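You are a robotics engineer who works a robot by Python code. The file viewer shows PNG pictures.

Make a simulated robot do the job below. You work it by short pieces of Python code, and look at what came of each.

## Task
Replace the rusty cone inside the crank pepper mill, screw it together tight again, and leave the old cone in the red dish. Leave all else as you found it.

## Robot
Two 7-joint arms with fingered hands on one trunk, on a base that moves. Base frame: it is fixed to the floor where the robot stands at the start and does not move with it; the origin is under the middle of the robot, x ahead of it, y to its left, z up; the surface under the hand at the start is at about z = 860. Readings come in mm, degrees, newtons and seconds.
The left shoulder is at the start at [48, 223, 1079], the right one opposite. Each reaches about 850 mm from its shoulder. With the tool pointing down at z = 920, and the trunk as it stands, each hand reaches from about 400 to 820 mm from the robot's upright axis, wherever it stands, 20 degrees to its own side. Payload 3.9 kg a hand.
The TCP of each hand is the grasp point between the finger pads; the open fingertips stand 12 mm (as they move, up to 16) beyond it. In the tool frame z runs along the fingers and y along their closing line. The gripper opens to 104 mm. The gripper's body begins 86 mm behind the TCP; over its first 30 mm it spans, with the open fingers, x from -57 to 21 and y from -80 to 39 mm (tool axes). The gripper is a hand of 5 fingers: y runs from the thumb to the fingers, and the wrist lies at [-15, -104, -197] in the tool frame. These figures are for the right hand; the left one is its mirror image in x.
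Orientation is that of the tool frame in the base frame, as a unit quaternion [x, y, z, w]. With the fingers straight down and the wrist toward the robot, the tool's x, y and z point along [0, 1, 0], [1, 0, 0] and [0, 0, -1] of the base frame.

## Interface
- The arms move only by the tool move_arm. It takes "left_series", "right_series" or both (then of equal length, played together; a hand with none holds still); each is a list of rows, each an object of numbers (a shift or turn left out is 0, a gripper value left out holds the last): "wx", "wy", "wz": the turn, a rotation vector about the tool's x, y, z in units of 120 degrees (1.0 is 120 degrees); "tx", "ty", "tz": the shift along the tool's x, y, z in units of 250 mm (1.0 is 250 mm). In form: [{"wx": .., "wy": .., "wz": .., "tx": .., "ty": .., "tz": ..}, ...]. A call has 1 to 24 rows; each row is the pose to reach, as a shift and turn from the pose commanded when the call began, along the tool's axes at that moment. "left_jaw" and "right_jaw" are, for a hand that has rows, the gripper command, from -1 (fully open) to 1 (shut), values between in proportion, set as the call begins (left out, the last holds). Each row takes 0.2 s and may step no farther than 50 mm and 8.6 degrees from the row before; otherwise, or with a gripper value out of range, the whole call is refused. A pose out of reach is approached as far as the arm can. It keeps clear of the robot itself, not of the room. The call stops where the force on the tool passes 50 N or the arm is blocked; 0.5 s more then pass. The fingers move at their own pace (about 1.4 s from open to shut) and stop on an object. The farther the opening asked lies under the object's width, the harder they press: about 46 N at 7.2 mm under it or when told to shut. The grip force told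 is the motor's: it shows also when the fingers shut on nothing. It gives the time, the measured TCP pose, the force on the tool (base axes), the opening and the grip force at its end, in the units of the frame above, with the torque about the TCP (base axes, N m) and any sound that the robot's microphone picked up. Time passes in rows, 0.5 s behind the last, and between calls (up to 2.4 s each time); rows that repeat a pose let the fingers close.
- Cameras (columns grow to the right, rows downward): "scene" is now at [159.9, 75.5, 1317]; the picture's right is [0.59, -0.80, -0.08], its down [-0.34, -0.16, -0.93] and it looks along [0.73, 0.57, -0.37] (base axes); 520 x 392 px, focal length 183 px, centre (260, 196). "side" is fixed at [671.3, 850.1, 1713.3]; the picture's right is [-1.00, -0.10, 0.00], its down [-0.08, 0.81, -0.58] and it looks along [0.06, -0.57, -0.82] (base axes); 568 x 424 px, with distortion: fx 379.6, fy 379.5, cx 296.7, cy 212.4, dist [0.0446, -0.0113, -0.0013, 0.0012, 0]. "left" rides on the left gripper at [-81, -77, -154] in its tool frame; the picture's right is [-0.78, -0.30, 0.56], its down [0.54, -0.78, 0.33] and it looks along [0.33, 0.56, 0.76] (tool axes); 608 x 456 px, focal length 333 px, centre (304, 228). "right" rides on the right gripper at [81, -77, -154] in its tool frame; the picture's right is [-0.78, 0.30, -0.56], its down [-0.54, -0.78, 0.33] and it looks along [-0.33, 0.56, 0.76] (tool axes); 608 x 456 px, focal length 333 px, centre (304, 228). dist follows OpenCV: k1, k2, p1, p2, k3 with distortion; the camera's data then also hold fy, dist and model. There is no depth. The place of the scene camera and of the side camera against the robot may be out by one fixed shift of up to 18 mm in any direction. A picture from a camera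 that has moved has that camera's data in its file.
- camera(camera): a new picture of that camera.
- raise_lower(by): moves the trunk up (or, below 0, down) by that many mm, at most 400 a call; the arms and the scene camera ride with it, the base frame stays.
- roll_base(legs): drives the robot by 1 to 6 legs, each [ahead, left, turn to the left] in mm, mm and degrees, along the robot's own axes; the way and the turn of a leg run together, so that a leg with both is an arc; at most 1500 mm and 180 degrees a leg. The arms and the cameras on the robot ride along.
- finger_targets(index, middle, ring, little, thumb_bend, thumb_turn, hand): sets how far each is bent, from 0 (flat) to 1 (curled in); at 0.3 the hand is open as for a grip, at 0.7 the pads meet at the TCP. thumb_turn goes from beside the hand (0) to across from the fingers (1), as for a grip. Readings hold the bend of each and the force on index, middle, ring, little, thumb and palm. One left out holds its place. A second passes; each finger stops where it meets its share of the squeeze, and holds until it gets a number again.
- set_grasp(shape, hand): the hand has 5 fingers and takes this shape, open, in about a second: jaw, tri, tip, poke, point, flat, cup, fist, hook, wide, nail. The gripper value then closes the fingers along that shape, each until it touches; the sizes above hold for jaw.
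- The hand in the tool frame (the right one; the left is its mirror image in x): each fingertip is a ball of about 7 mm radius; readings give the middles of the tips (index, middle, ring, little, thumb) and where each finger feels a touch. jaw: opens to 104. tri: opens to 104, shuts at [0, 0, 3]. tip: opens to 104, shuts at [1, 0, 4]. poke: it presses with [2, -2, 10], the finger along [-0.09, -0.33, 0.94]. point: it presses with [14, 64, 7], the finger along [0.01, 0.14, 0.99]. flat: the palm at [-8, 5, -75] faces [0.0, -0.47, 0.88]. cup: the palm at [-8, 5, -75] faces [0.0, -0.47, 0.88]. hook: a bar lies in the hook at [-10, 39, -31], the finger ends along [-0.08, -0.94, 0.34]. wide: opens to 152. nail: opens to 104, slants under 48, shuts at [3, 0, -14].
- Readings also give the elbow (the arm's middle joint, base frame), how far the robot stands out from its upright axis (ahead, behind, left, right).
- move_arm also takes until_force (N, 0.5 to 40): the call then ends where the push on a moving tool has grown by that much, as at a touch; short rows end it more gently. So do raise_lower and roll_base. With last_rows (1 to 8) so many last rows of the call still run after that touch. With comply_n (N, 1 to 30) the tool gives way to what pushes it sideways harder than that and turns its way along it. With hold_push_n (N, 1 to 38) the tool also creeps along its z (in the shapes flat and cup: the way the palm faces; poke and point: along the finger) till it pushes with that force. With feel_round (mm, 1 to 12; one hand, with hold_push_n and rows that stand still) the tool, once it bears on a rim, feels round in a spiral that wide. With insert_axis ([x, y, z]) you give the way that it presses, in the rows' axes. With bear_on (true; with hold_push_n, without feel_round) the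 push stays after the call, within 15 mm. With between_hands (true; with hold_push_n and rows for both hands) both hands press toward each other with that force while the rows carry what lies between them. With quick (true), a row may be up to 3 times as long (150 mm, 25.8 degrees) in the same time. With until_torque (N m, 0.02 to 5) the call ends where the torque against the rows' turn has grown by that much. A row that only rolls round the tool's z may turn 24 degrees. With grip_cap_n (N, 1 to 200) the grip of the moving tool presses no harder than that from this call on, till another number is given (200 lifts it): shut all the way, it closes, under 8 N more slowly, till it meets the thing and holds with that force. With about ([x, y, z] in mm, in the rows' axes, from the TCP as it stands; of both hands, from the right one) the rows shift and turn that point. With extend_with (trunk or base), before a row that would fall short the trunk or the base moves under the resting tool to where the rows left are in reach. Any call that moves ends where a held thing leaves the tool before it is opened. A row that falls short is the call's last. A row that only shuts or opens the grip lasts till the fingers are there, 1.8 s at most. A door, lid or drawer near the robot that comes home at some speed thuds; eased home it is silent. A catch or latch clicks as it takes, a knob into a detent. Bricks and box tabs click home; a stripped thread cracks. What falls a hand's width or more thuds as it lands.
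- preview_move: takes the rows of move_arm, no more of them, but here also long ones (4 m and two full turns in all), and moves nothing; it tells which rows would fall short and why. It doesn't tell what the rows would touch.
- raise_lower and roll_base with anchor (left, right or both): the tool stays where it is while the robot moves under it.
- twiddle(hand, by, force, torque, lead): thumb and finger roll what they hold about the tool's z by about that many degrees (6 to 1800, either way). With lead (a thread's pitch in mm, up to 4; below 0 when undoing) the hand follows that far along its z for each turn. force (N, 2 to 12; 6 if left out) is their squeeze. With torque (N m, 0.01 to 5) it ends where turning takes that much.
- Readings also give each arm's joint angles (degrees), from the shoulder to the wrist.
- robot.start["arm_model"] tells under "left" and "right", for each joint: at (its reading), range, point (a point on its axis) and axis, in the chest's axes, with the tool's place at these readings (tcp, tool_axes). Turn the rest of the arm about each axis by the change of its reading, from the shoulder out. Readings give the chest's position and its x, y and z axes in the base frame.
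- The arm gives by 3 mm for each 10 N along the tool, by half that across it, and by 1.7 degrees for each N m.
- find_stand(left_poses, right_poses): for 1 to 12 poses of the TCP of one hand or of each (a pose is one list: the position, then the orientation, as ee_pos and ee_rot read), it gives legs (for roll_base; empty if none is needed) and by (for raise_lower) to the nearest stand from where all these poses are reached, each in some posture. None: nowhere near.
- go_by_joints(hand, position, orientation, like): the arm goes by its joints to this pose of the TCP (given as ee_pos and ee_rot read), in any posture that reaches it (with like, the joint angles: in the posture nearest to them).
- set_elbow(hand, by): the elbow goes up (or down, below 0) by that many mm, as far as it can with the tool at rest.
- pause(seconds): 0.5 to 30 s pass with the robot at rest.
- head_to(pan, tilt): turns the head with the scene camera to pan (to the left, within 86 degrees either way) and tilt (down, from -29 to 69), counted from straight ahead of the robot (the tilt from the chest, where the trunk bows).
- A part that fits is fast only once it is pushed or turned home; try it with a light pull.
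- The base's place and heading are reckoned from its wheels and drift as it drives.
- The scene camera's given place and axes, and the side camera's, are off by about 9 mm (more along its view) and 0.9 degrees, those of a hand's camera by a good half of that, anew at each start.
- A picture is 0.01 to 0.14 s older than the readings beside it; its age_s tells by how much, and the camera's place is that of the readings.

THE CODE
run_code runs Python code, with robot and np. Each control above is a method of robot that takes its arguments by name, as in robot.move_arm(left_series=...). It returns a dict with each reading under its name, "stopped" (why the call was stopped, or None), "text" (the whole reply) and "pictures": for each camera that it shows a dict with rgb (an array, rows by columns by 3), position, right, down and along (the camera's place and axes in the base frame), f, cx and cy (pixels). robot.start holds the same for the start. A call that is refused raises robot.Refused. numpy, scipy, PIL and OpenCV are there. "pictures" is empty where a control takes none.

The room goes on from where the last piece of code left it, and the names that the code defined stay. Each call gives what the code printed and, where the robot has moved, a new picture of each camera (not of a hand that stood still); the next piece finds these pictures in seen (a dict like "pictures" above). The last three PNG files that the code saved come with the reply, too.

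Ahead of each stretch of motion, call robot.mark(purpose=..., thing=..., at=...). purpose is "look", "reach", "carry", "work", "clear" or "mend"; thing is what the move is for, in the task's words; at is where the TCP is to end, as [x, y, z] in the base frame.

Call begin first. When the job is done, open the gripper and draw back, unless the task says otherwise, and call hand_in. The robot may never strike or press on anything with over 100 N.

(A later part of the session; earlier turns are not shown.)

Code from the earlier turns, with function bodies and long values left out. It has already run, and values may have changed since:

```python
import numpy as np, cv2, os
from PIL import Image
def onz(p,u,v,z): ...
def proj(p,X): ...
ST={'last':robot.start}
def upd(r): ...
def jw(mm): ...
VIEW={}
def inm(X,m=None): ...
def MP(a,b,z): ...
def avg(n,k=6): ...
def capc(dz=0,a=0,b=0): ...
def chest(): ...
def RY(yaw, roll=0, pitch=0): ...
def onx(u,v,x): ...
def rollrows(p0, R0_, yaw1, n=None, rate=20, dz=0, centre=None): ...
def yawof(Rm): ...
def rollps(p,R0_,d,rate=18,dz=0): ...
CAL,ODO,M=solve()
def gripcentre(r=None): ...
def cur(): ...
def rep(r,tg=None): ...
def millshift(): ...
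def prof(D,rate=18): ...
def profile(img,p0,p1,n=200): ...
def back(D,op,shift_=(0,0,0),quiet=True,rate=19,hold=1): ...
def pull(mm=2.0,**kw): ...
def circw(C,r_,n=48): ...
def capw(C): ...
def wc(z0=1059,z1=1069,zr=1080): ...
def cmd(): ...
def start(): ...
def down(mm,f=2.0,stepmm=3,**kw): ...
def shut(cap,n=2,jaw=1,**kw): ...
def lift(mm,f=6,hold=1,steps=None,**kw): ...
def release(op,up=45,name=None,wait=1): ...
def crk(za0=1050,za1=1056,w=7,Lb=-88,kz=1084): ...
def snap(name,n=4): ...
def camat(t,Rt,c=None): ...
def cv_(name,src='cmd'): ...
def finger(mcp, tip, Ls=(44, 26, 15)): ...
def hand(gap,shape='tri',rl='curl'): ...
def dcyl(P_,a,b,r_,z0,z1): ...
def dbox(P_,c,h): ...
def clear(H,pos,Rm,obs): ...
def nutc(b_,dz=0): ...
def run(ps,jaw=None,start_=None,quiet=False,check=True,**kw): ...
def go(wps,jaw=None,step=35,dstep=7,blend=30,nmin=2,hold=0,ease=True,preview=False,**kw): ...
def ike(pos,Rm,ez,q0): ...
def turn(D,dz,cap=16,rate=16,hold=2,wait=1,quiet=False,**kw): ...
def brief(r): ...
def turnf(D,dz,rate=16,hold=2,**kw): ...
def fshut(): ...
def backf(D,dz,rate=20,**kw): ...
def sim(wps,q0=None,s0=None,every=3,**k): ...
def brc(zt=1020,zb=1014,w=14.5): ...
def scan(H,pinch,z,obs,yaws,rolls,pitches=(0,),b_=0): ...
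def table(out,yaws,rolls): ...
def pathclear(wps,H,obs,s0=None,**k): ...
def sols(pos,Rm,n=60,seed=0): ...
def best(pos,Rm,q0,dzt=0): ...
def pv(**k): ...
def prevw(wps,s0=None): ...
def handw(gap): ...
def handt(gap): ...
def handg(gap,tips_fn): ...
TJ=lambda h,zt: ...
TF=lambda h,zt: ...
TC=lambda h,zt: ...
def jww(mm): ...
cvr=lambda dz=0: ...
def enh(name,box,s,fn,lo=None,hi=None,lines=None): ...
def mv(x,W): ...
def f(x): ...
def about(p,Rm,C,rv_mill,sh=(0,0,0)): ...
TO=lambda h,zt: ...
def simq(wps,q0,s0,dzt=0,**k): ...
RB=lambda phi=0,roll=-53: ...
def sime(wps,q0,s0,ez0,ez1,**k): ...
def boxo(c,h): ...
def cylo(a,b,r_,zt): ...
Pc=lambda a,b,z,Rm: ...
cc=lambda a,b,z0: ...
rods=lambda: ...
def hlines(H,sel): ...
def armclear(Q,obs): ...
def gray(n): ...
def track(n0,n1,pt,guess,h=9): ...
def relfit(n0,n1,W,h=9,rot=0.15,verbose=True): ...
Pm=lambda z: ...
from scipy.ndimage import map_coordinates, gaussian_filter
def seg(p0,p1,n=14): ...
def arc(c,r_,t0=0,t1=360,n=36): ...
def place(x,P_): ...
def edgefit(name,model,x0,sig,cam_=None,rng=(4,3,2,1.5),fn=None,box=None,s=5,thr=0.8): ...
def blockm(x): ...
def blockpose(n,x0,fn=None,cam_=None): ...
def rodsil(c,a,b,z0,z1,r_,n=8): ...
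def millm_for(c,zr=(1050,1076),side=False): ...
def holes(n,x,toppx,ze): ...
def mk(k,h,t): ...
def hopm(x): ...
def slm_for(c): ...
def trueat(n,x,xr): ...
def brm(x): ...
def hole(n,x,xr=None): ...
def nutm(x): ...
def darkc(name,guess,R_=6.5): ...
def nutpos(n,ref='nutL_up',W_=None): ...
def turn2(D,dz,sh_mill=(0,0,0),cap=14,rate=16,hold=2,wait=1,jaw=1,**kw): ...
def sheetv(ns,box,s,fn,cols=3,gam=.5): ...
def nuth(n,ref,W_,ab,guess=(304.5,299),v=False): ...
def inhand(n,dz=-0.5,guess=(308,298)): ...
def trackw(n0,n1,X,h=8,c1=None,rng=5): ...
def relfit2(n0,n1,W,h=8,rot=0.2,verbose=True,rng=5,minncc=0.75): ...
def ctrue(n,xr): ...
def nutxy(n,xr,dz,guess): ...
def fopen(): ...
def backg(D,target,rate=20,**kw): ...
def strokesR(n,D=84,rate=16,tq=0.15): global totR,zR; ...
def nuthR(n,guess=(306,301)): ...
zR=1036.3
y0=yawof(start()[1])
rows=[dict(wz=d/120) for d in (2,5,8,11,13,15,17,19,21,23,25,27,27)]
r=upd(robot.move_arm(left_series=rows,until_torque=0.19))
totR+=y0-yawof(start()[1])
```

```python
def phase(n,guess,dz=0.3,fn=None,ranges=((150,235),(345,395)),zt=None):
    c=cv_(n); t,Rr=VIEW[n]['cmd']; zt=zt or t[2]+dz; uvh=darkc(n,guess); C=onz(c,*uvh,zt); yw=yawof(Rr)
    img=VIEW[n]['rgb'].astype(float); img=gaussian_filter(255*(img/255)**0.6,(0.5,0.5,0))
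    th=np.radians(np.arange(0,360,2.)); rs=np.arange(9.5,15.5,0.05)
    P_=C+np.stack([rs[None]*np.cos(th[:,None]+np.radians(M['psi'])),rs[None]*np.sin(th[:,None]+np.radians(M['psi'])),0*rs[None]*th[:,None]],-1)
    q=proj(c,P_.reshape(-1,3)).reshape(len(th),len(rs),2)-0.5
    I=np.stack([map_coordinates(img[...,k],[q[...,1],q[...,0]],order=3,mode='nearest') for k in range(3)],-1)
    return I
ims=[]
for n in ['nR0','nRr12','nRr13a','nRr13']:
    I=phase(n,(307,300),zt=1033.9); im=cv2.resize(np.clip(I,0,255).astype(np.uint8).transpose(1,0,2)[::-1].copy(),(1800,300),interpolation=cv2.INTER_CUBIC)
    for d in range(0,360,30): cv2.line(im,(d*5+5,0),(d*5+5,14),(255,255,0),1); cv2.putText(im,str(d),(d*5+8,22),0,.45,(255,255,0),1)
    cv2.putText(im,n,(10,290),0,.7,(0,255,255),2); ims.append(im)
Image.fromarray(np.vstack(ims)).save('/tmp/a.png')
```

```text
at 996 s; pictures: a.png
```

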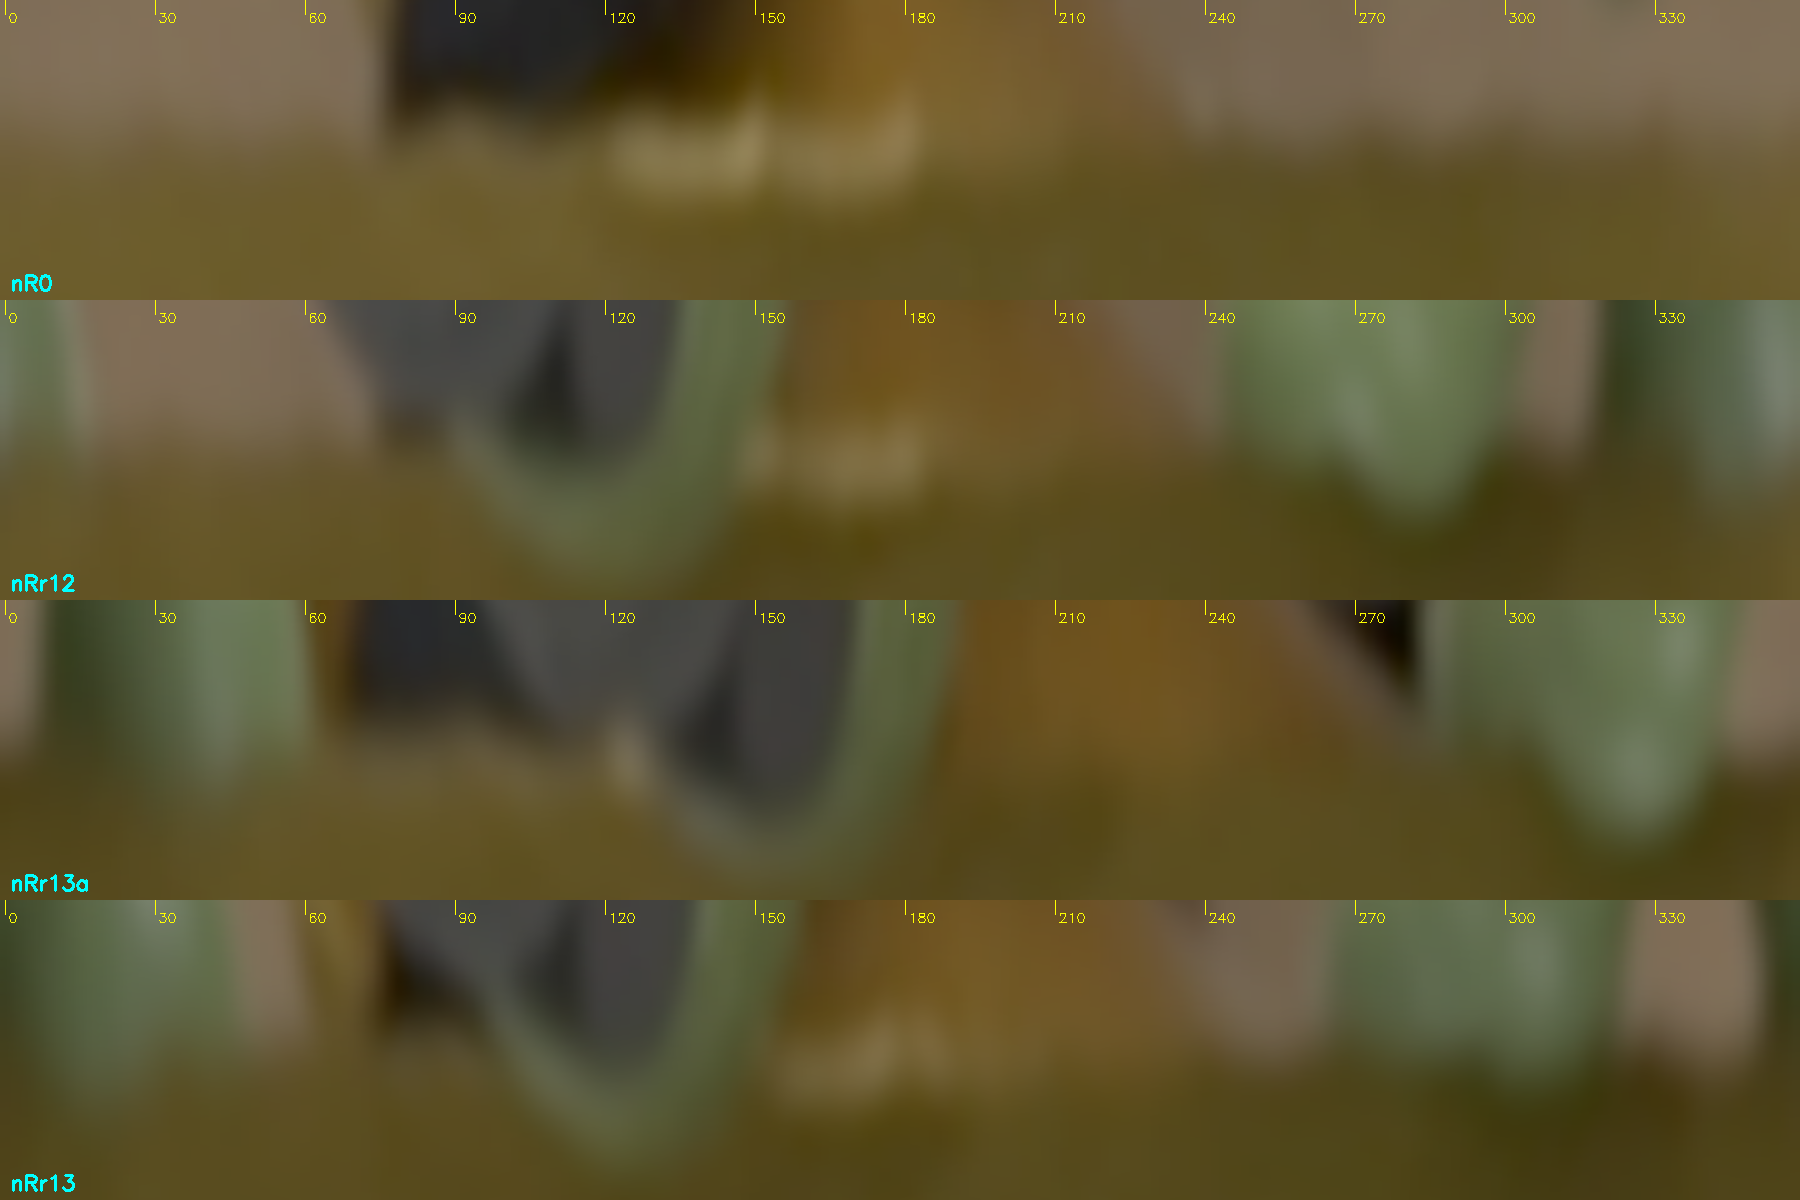

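```python
ims=[]
for n in ['nL0','nLr8','nLr9','nLr11']:
    I=phase(n,(304,299),zt=1033.9); im=cv2.resize(np.clip(I,0,255).astype(np.uint8).transpose(1,0,2)[::-1].copy(),(1800,250),interpolation=cv2.INTER_CUBIC)
    for d in range(0,360,30): cv2.line(im,(d*5+5,0),(d*5+5,14),(255,255,0),1); cv2.putText(im,str(d),(d*5+8,22),0,.45,(255,255,0),1)
    cv2.putText(im,n,(10,240),0,.7,(0,255,255),2); ims.append(im)
Image.fromarray(np.vstack(ims)).save('/tmp/a.png')
for y in (-54,-41,-30,-25,-20,-15):
    print(y,[clear(H,MP(0.3,-48.3,1033.7),RY(y),['rod','sleeve','bridge'])[:2] for H in (hand(34),hand(8,'jaw'))])
```

```text
-54 [[(2.7, 'bridge', 'thumb'), (10.5, 'rod', 'thumb')], [(2.6, 'bridge', 'index'), (10.8, 'rod', 'thumb')]]
-41 [[(3.1, 'bridge', 'thumb'), (16.2, 'rod', 'ring')], [(2.6, 'bridge', 'index'), (18.4, 'rod', 'thumb')]]
-30 [[(4.1, 'bridge', 'thumb'), (9.8, 'rod', 'little')], [(2.6, 'bridge', 'index'), (21.1, 'sleeve', 'little')]]
-25 [[(4.6, 'bridge', 'thumb'), (6.7, 'rod', 'little')], [(2.6, 'bridge', 'index'), (17.5, 'sleeve', 'little')]]
-20 [[(3.8, 'rod', 'little'), (4.4, 'bridge', 'index')], [(2.6, 'bridge', 'index'), (13.9, 'sleeve', 'little')]]
-15 [[(1.3, 'rod', 'little'), (4.4, 'bridge', 'index')], [(2.6, 'bridge', 'index'), (10.2, 'sleeve', 'little')]]
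at 996 s; pictures: a.png
```

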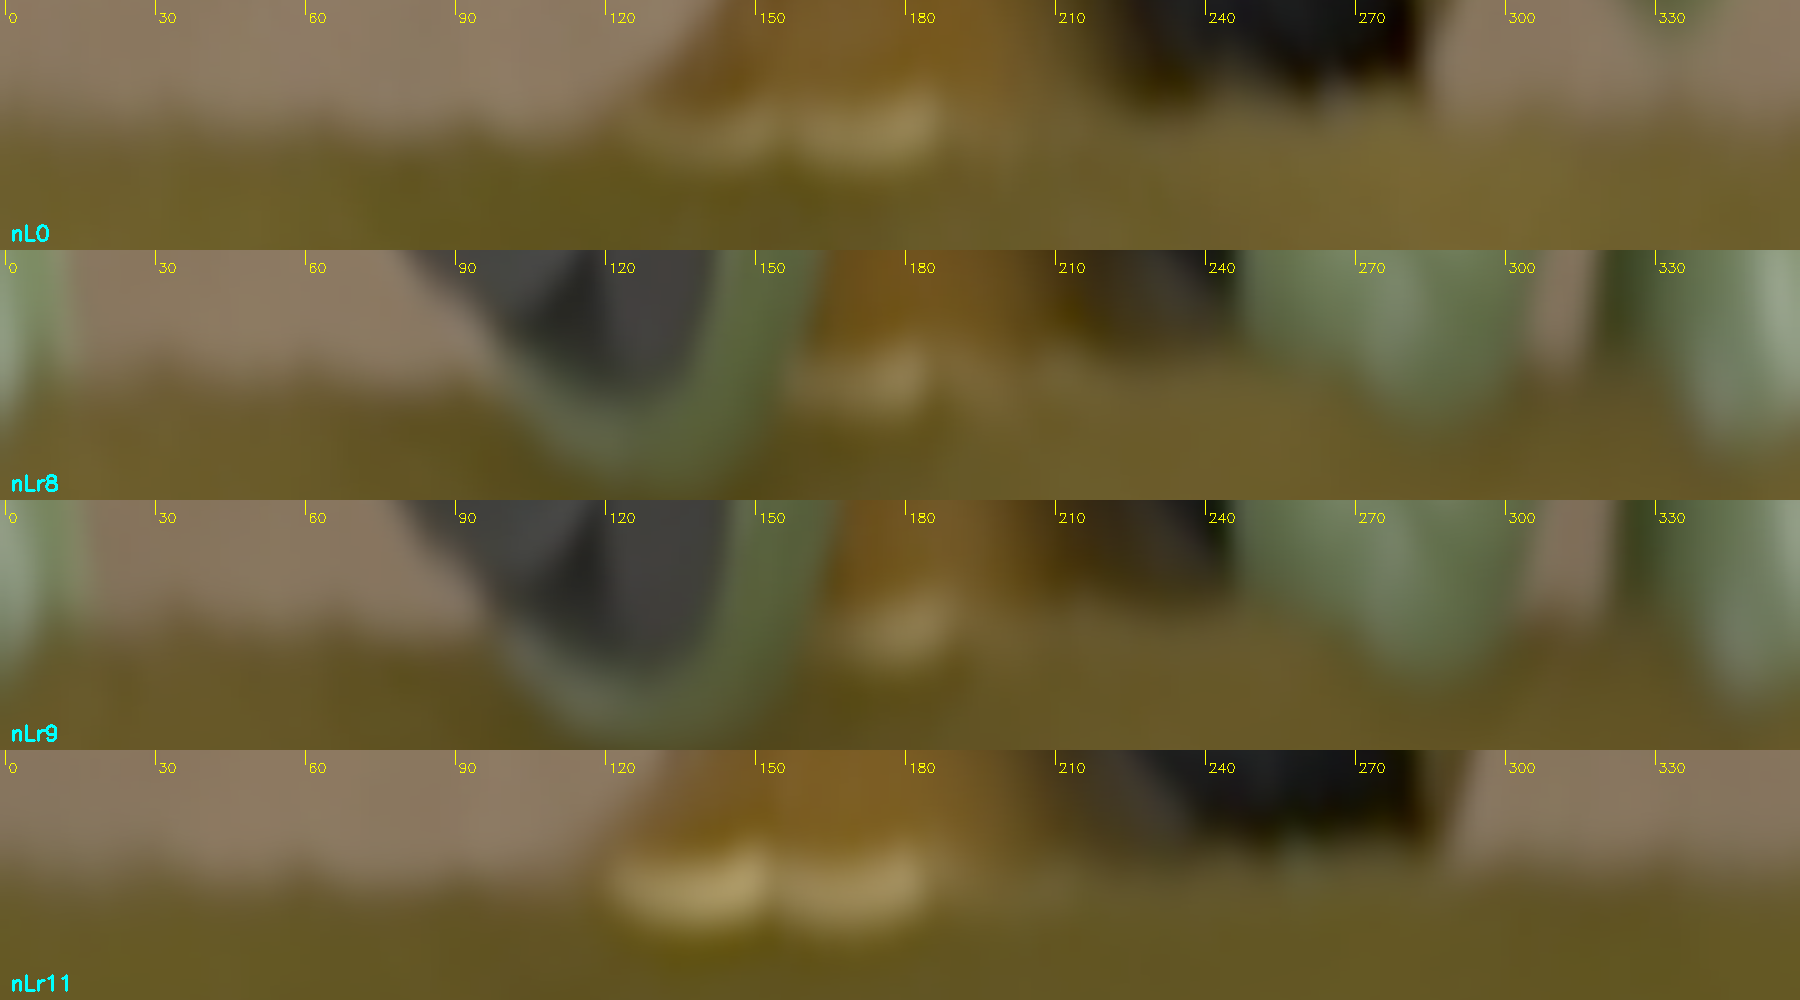

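```python
p,Rm=start(); print(inm(p),yawof(Rm))
s=Rm.T@(MP(0.4,-48.0,1034.2)-p); D=-27-yawof(Rm)
rows=[dict(tx=0.0)]*2+[dict(tx=float(s[0]*f_/250),ty=float(s[1]*f_/250),tz=float(s[2]*f_/250),wz=float(-D*f_/120)) for f_ in (.3,.7,1,1)]
r=upd(robot.move_arm(left_series=rows,left_jaw=jw(34),grip_cap_n=20)); brief(r); print(r['left_bend'],r['left_shape'])
r=shut(20,n=3); snap('nRr14a'); print(r['left_bend'],gripcentre())
y0=yawof(start()[1])
rows=[dict(wz=d/120) for d in (2,4,6,8,10,12,14,16,18,20,22,24,26,26)]
r=upd(robot.move_arm(left_series=rows,until_torque=0.19)); brief(r); print(y0-yawof(start()[1]),r['left_wrist_torque'])
snap('nRr14'); sheetv(['nRr14a','nRr14'],(270,260,360,345),9,'/tmp/a.png',cols=2); millshift()
```

```text
[   0.48  -48.3  1033.7 ] -40.99411786425924
t 998.3 None [   0.   -48.8 1033.8] yaw -27.0 Fm [ 0.6 -1.  -0.3] Tz 0.01 gap 34.2 ff [0.0, 0.0, 0.0, 0.1, 0.0, 0.0] elb 1209 j6 -66.2 []
[0.56, 0.57, 0.95, 0.96, 0.56, 1.0] tri
t 999.9 stop None | mill [   0.    -48.51 1033.3 ] yaw -26.9 F [-0.09 -0.9   0.7 ] Fm [ 0.14 -0.21  0.34] Tq [-0.01 -0.02  0.04] gap 16.5 gf 20.0 ff [9.0, 7.6, 0.1, 0.0, 16.8, 0.1] tips [[-10.1, 14.2, 3.9], [8.5, 13.8, 3.4], [-1.6, -18.7, 3.6]] [[-8.1, 10.7, 3.6], [5.8, 11.2, 3.9], None, None, [-0.3, -13.0, 3.8]]
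[0.64, 0.65, 0.99, 1.0, 0.62, 1.0] (array([-1.12, -1.03]), np.float64(17.677641063138342))
t 1004.6 None [  -0.6  -48.3 1033.6] yaw -52.7 Fm [ 0.8 -2.7 -1.7] Tz 0.12 gap 14.9 ff [13.7, 12.5, 0.0, 0.0, 17.8, 0.0] elb 1235 j6 -52.3 []
26.001308571426506 [-0.04, -0.05, 0.12]
mill shift px [ 0.06 -0.    1.  ] [0.01 0.03 1.  ]
at 1005 s; pictures: scene, left, side, a.png
```

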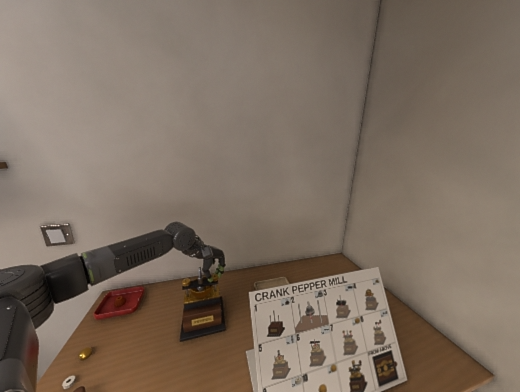

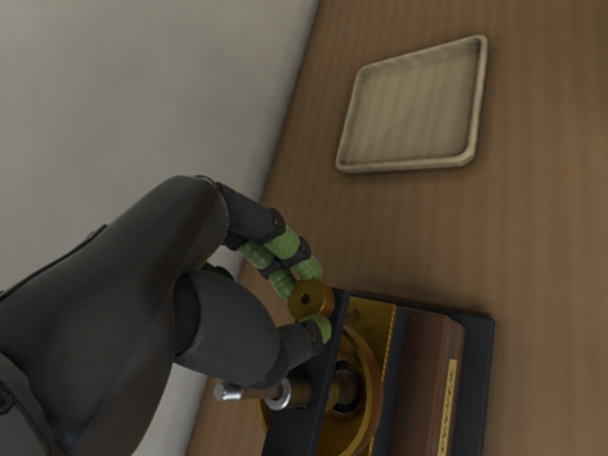

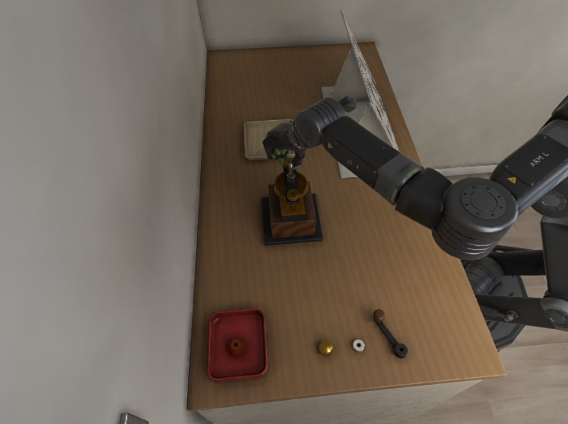

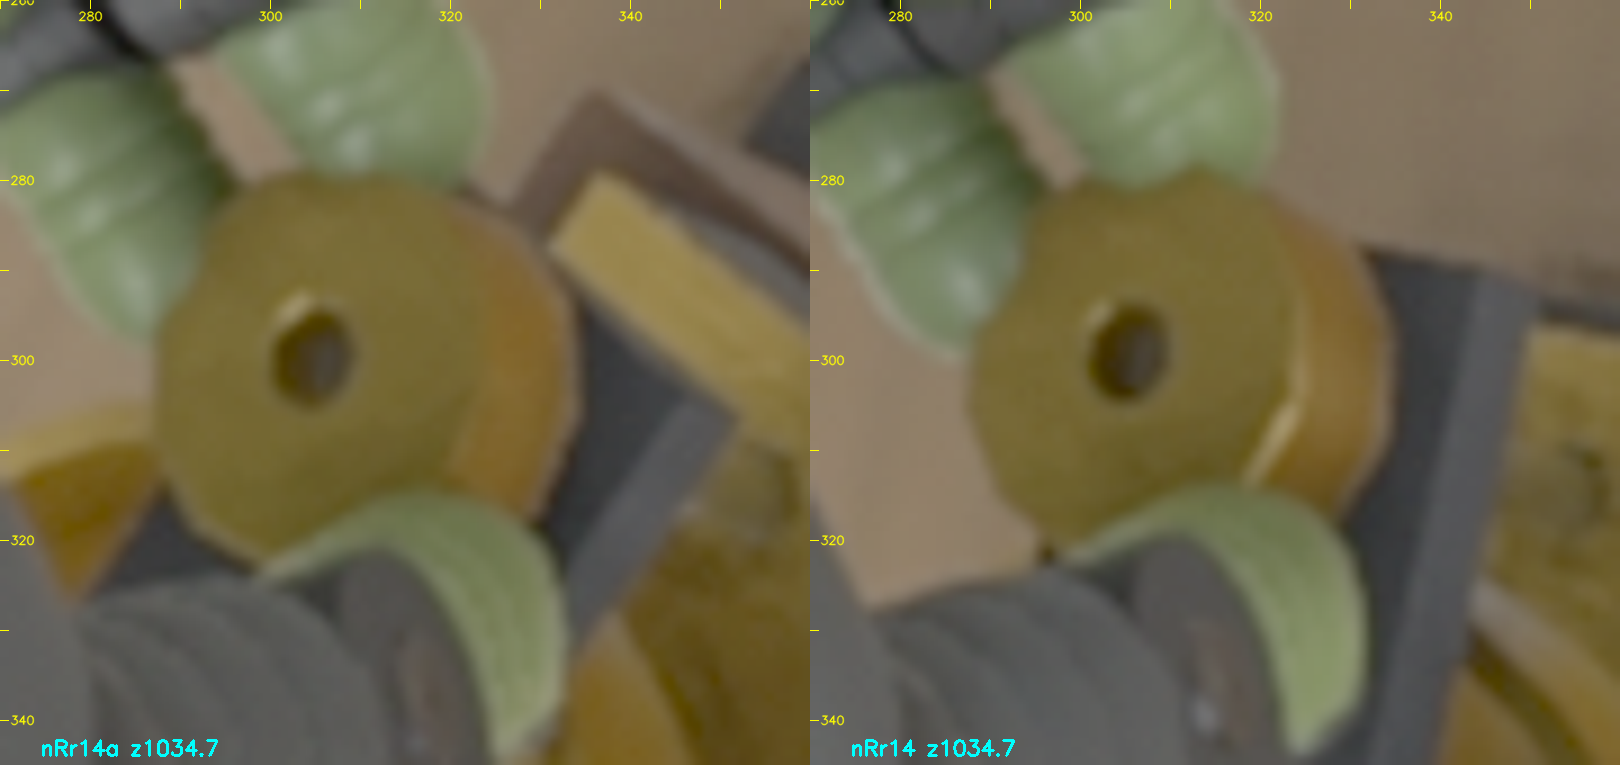

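```python
def phasesheet(ns,guess=(305,299.5),zt=1033.9,fn='/tmp/a.png',h=250):
    ims=[]
    for n in ns:
        I=phase(n,guess,zt=zt); im=cv2.resize(np.clip((I-40)*1.9,0,255).astype(np.uint8).transpose(1,0,2)[::-1].copy(),(1800,h),interpolation=cv2.INTER_CUBIC)
        for d in range(0,360,10): cv2.line(im,(d*5+5,0),(d*5+5,14 if d%30==0 else 6),(255,255,0),1)
        for d in range(0,360,30): cv2.putText(im,str(d),(d*5+8,22),0,.45,(255,255,0),1)
        cv2.putText(im,n,(10,h-10),0,.7,(0,255,255),2); ims.append(im)
    Image.fromarray(np.vstack(ims)).save(fn)
snap('nRr14',n=12)
phasesheet(['nR0','nRr12','nRr13','nRr14a','nRr14'],guess=(306,299.5)); nuthR('nRr12',(305.5,300.5)); nuthR('nRr14',(305,299.5)); print(ST['last']['text'])
```

```text
nRr12 nut top [   1.13  -48.57 1033.57] bridge end [ -12.9  -59.5 1018.9] 0.99 cam [ 0.18 -0.39  1.78  0.02 -0.    0.15]
nRr14 nut top [   1.15  -48.32 1032.76] bridge end [ -12.9  -59.5 1017.3] 0.99 cam [ 0.27  0.09  0.02 -0.11  0.07  0.43]
time: 1004.6
left_ee_pos: [752.3, 245.1, 1033.9]
left_ee_rot: [0.908, 0.419, -0.002, 0.001]
left_ft_force: [1.4, -2.5, -1.7]
left_wrist_torque: [-0.04, -0.05, 0.12]
left_finger_gap: 14.9
left_grasp_force: 19.8
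left_shape: tri
left_bend: [0.63, 0.65, 1.0, 1.0, 0.62, 1.0]
left_finger forces: [13.7, 12.5, 0.0, 0.0, 17.8, 0.0]
left_fingertips: [[-7.5, 15.8, 4.5], [8.5, 13.8, 3.4], [24.5, -5.0, -64.4], [37.2, -5.3, -71.2], [0.0, -16.4, 2.5]]
left_touch: [[-5.7, 11.5, 3.1], [7.2, 9.5, 5.1], -, -, [-0.2, -13.2, 3.1]]
left_joint angles: [4.8, 87.9, -5.2, 91.3, 86.3, -52.3, 2.8]
left_elbow: [446.9, 517.5, 1235.1]
right_ee_pos: [242.4, -359.9, 1257.9]
right_ee_rot: [0.911, 0.413, -0.003, -0.001]
right_ft_force: [0.9, 0.0, -0.1]
right_wrist_torque: [-0.04, 0.0, -0.03]
right_finger_gap: 103.6
right_grasp_force: 0.1
right_shape: jaw
right_bend: [0.3, 0.3, 0.3, 0.3, 0.3, 0.97]
right_finger forces: [0.1, 0.0, 0.0, 0.1, 0.1, 0.1]
right_fingertips: [[5.6, 57.8, 3.2], [-10.9, 59.2, 4.5], [-28.8, 59.6, 0.6], [-43.3, 57.5, -18.7], [-0.8, -58.5, 2.1]]
right_joint angles: [105.9, 55.1, -69.7, 108.7, -100.6, 96.3, -129.1]
right_elbow: [-103.6, -371.0, 1311.2]
left joints allow a turn about the tool's z of: [90.0, -180.0]
trunk travel left (down, up): [-360.0, 31.0]
robot x, y, heading: [59.9, 126.4, -41.3]
stands out: [532.0, 324.0, 617.0, 553.0]
chest position: [39.6, 142.7, 1248.3]
chest axes: [[0.7523, -0.6587, -0.0049], [0.6587, 0.7524, -0.0015], [0.0047, -0.0021, 1.0]]
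head pan, tilt: [36.5, 15.5]
at 1005 s; pictures: scene, side, a.png
```

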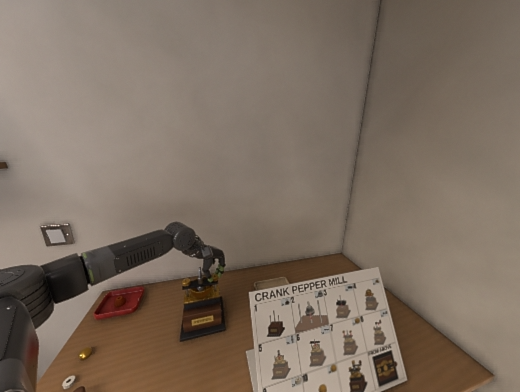

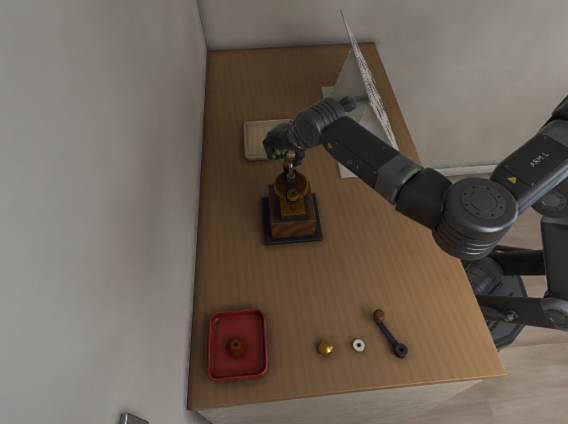

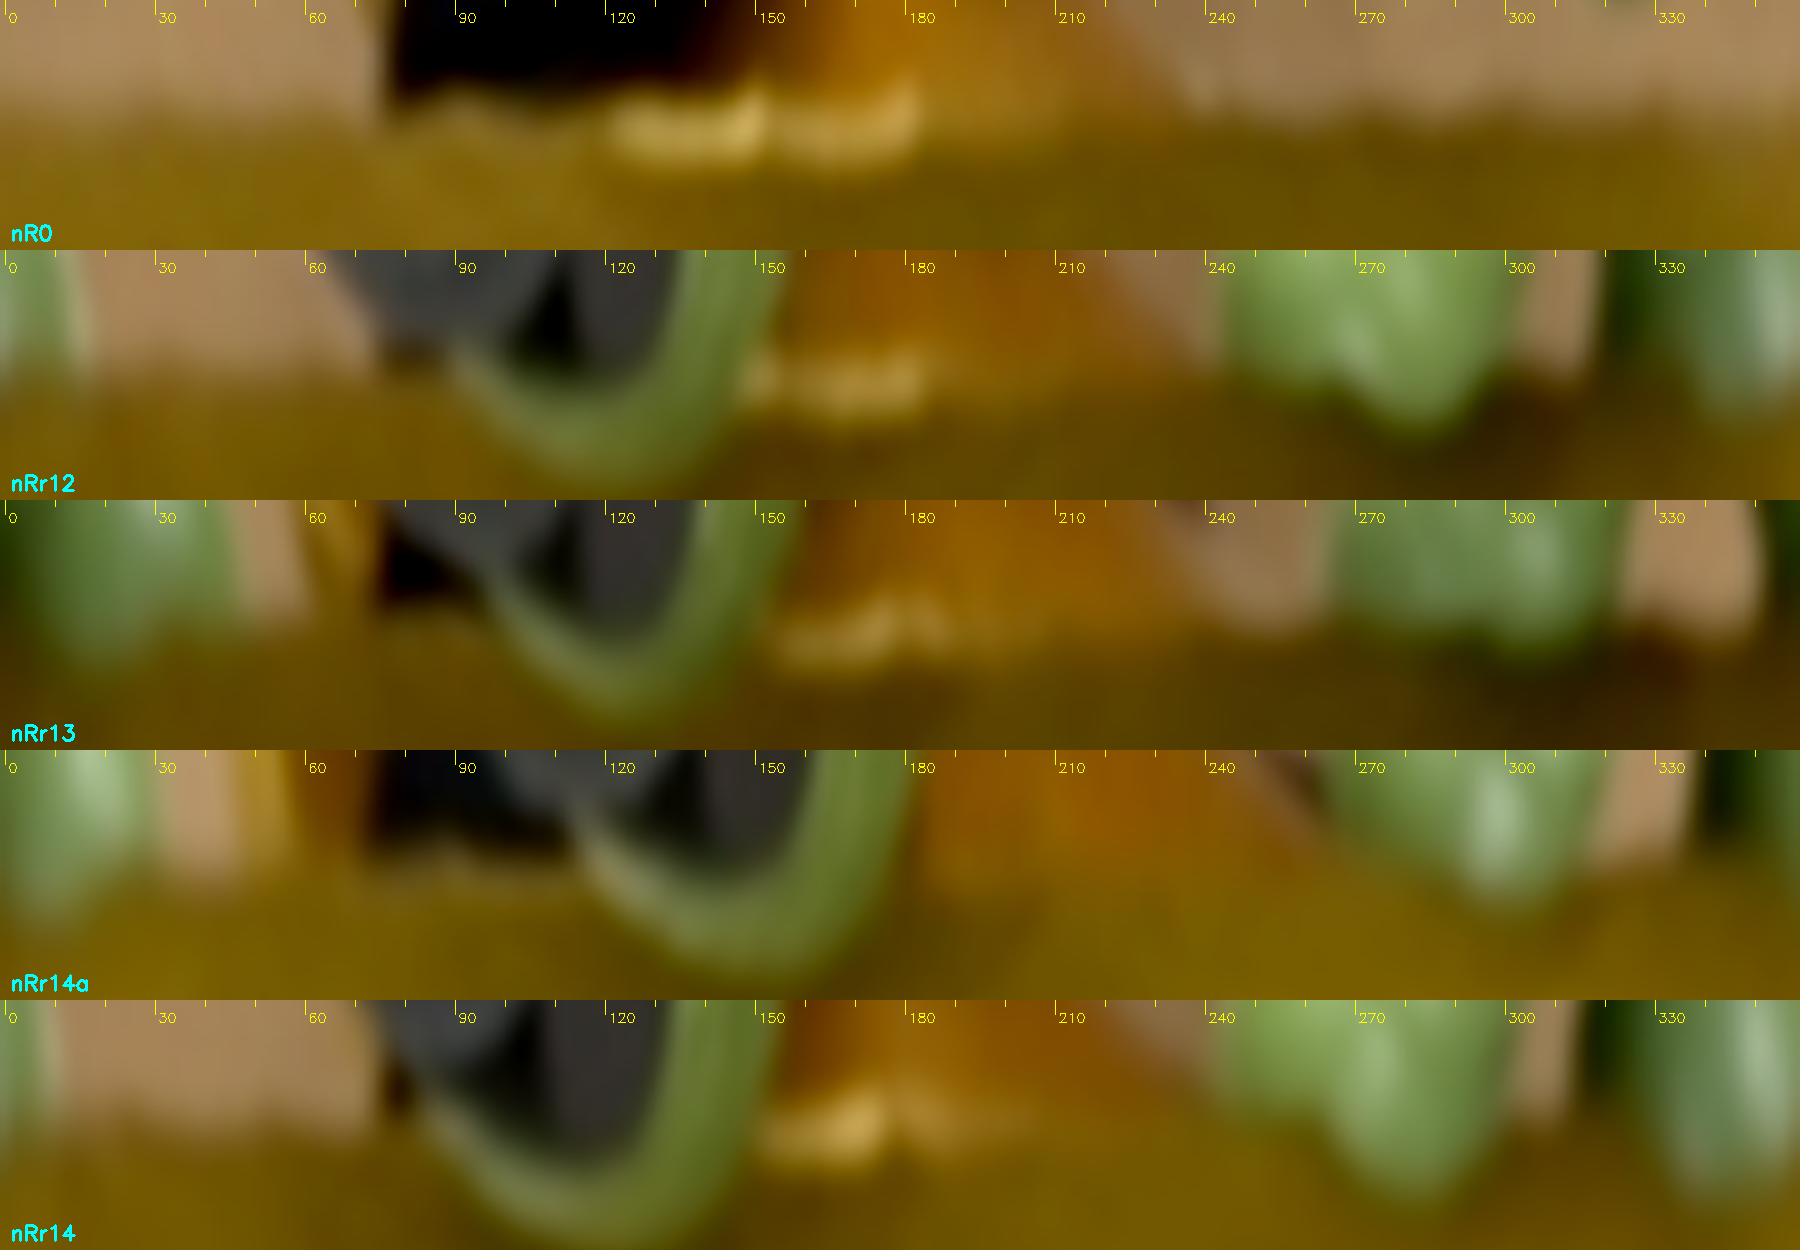

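```python
print([clear(hand(34),MP(0.3,-48.3,1033.7),RY(y),['rod','sleeve'])[0] for y in (-58,-60)])
rows=[dict(tx=0.0)]*2+[dict(wz=d/120) for d in (2,4,5.5,5.5)]
r=upd(robot.move_arm(left_series=rows,left_jaw=1,grip_cap_n=30,until_torque=0.12)); brief(r); print(r['left_wrist_torque'],r['left_grasp_force'])
snap('nRr15',n=8); phasesheet(['nRr14','nRr15'],guess=(305,299.5)); millshift()
```

```text
[(7.7, 'rod', 'thumb'), (6.3, 'rod', 'thumb')]
t 1006.8 None [   1.4  -47.1 1034.6] yaw -58.3 Fm [ 2.5  1.4 -1.1] Tz 0.16 gap 11.4 ff [16.7, 18.3, 0.0, 0.1, 28.7, 0.0] elb 1221 j6 -55.4 []
[-0.03, -0.08, 0.16] 30.3
mill shift px [0.04 0.01 1.  ] [0.02 0.06 1.  ]
at 1007 s; pictures: scene, left, side, a.png
```

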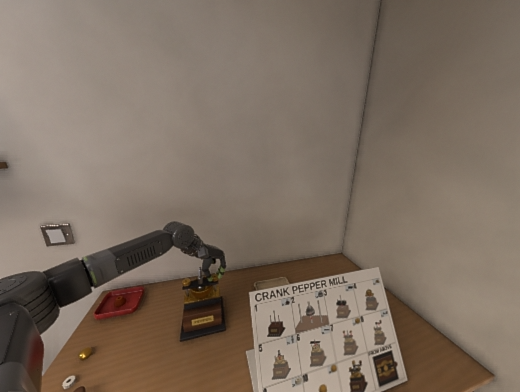

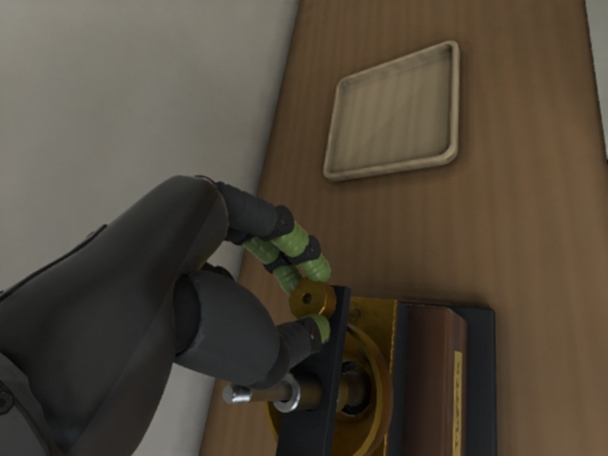

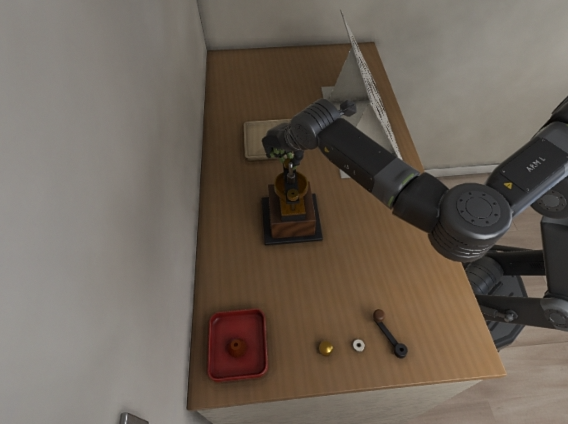

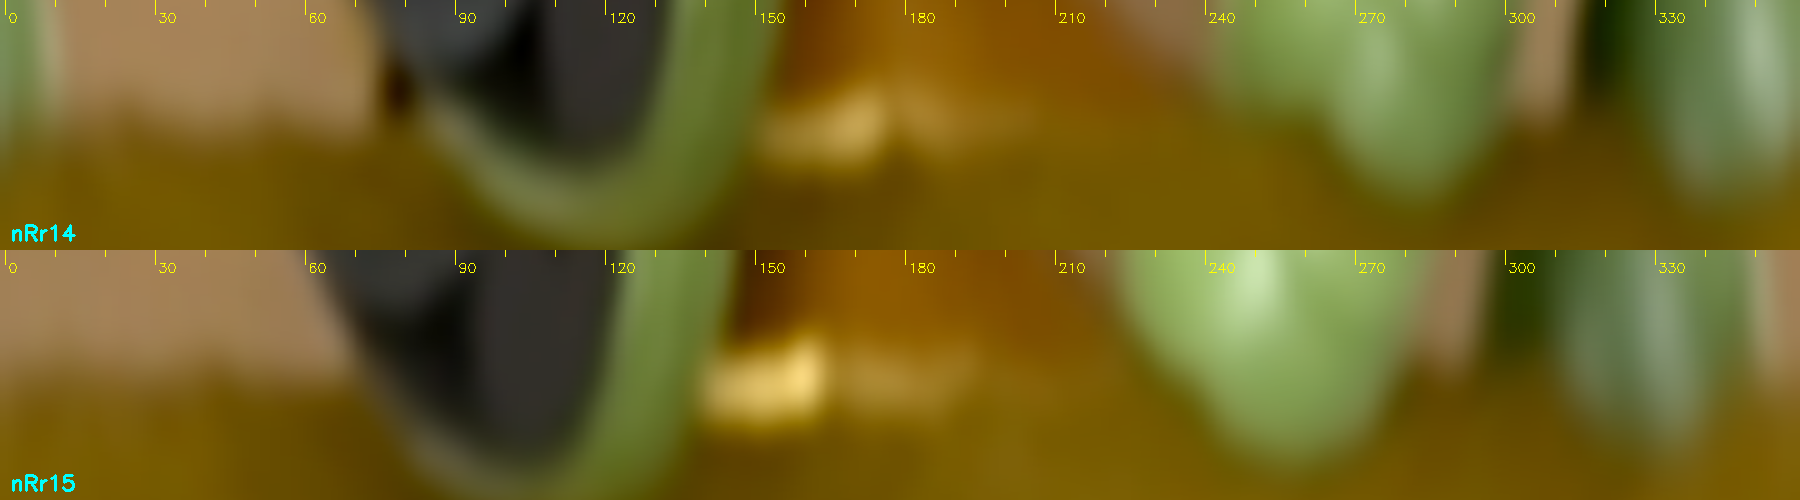

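```python
p,Rm=start(); print(inm(p),yawof(Rm))
s=Rm.T@(MP(0.5,-48.0,1034.0)-p); D=-27-yawof(Rm)
rows=[dict(tx=0.0)]*2+[dict(tx=float(s[0]*f_/250),ty=float(s[1]*f_/250),tz=float(s[2]*f_/250),wz=float(-D*f_/120)) for f_ in (.15,.4,.65,.88,1,1)]
r=upd(robot.move_arm(left_series=rows,left_jaw=jw(34),grip_cap_n=23)); brief(r); snap('nRr16o',n=8)
r=shut(23,n=3); snap('nRr16a',n=8); print(gripcentre())
y0=yawof(start()[1])
rows=[dict(wz=d/120) for d in (2,5,8,11,14,14)]
r=upd(robot.move_arm(left_series=rows,until_torque=0.2)); brief(r); print(y0-yawof(start()[1]),r['left_wrist_torque'],[r['left_fingertips'][i] for i in (0,1,4)])
snap('nRr16',n=8); phasesheet(['nRr15','nRr16o','nRr16a','nRr16'],guess=(305,299.5))
```

```text
[   0.27  -47.85 1034.7 ] -58.52039109555437
t 1010.0 None [   1.5  -46.9 1035.1] yaw -27.2 Fm [ 1.1 -0.   0.2] Tz -0.01 gap 33.8 ff [0.1, 0.0, 0.0, 0.0, 0.0, 0.1] elb 1211 j6 -65.0 []
t 1012.0 stop None | mill [   0.04  -46.78 1034.02] yaw -27.3 F [-2.33  1.53 -0.4 ] Fm [-1.33  0.53 -0.01] Tq [ 0.03 -0.03  0.01] gap 16.5 gf 23.0 ff [10.1, 10.7, 0.1, 0.0, 22.1, 0.0] tips [[-9.2, 15.3, 3.0], [7.7, 14.3, 2.8], [0.5, -16.9, 2.7]] [[-8.0, 12.2, 2.6], [6.1, 10.5, 3.8], None, None, [0.1, -12.1, 2.8]]
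(array([-1.62,  0.02]), np.float64(17.053884618964318))
t 1013.3 None [   1.1  -45.8 1034.4] yaw -40.4 Fm [-3.1  3.5  0.9] Tz 0.1 gap 16.4 ff [10.1, 9.4, 0.0, 0.0, 22.7, 0.0] elb 1229 j6 -56.0 []
14.000138375579951 [0.08, 0.0, 0.1] [[-8.9, 16.1, 3.3], [8.7, 13.2, 3.6], [-3.7, -17.5, 2.9]]
at 1013 s; pictures: scene, left, side, a.png
```

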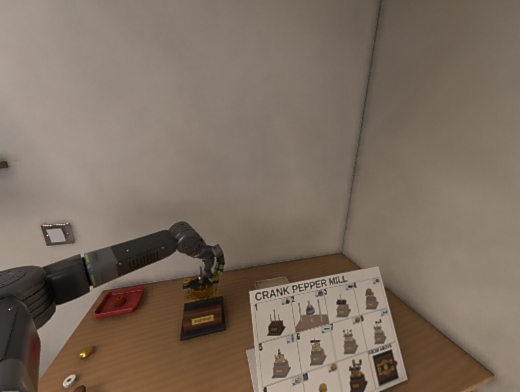

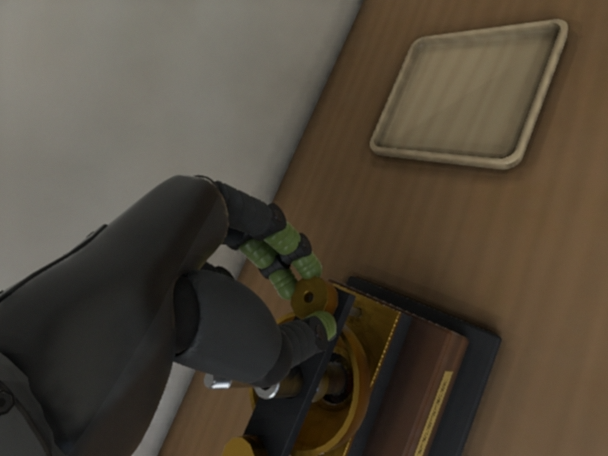

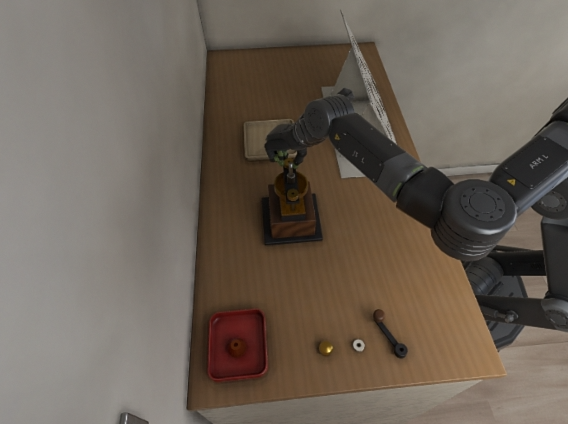

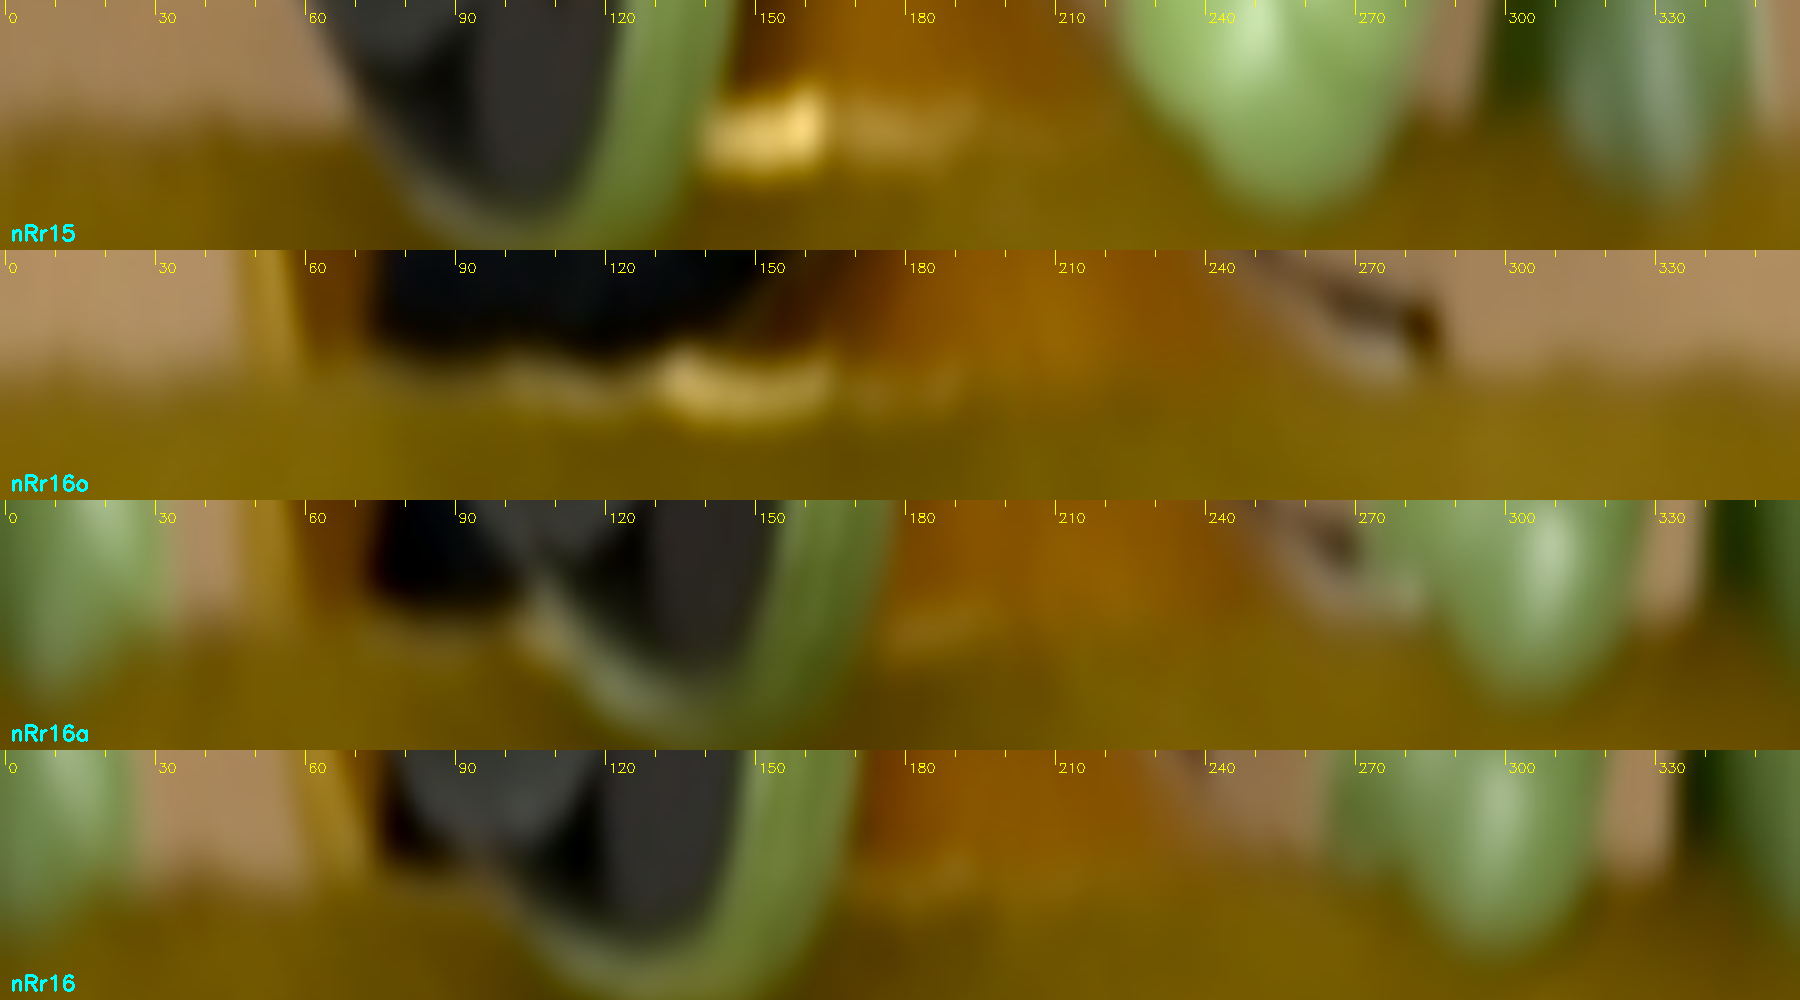

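```python
y0=yawof(start()[1]); D=y0+58
rows=[dict(wz=d*D/120) for d in (.15,.33,.5,.67,.84,1,1)]
r=upd(robot.move_arm(left_series=rows,until_torque=0.14)); brief(r); print(y0-yawof(start()[1]),r['left_wrist_torque'],[r['left_fingertips'][i] for i in (0,1,4)])
snap('nRr17',n=8); phasesheet(['nRr15','nRr16o','nRr16','nRr17'],guess=(306,299.5)); millshift()
```

```text
t 1015.3 stopped in row 5 (left hand): the torque grew by the amount asked; the commanded pose is now the measured one [   1.7  -46.2 1036. ] yaw -51.9 Fm [-1.9  2.8 -0.4] Tz 0.27 gap 16.4 ff [10.4, 13.9, 0.0, 0.0, 23.4, 0.0] elb 1236 j6 -52.4 []
11.193262967231504 [0.02, -0.05, 0.27] [[-8.9, 16.1, 3.3], [10.1, 13.0, 3.5], [-1.8, -16.5, 2.6]]
mill shift px [ 0.01 -0.02  1.  ] [0.   0.05 1.  ]
at 1015 s; pictures: scene, left, side, a.png
```

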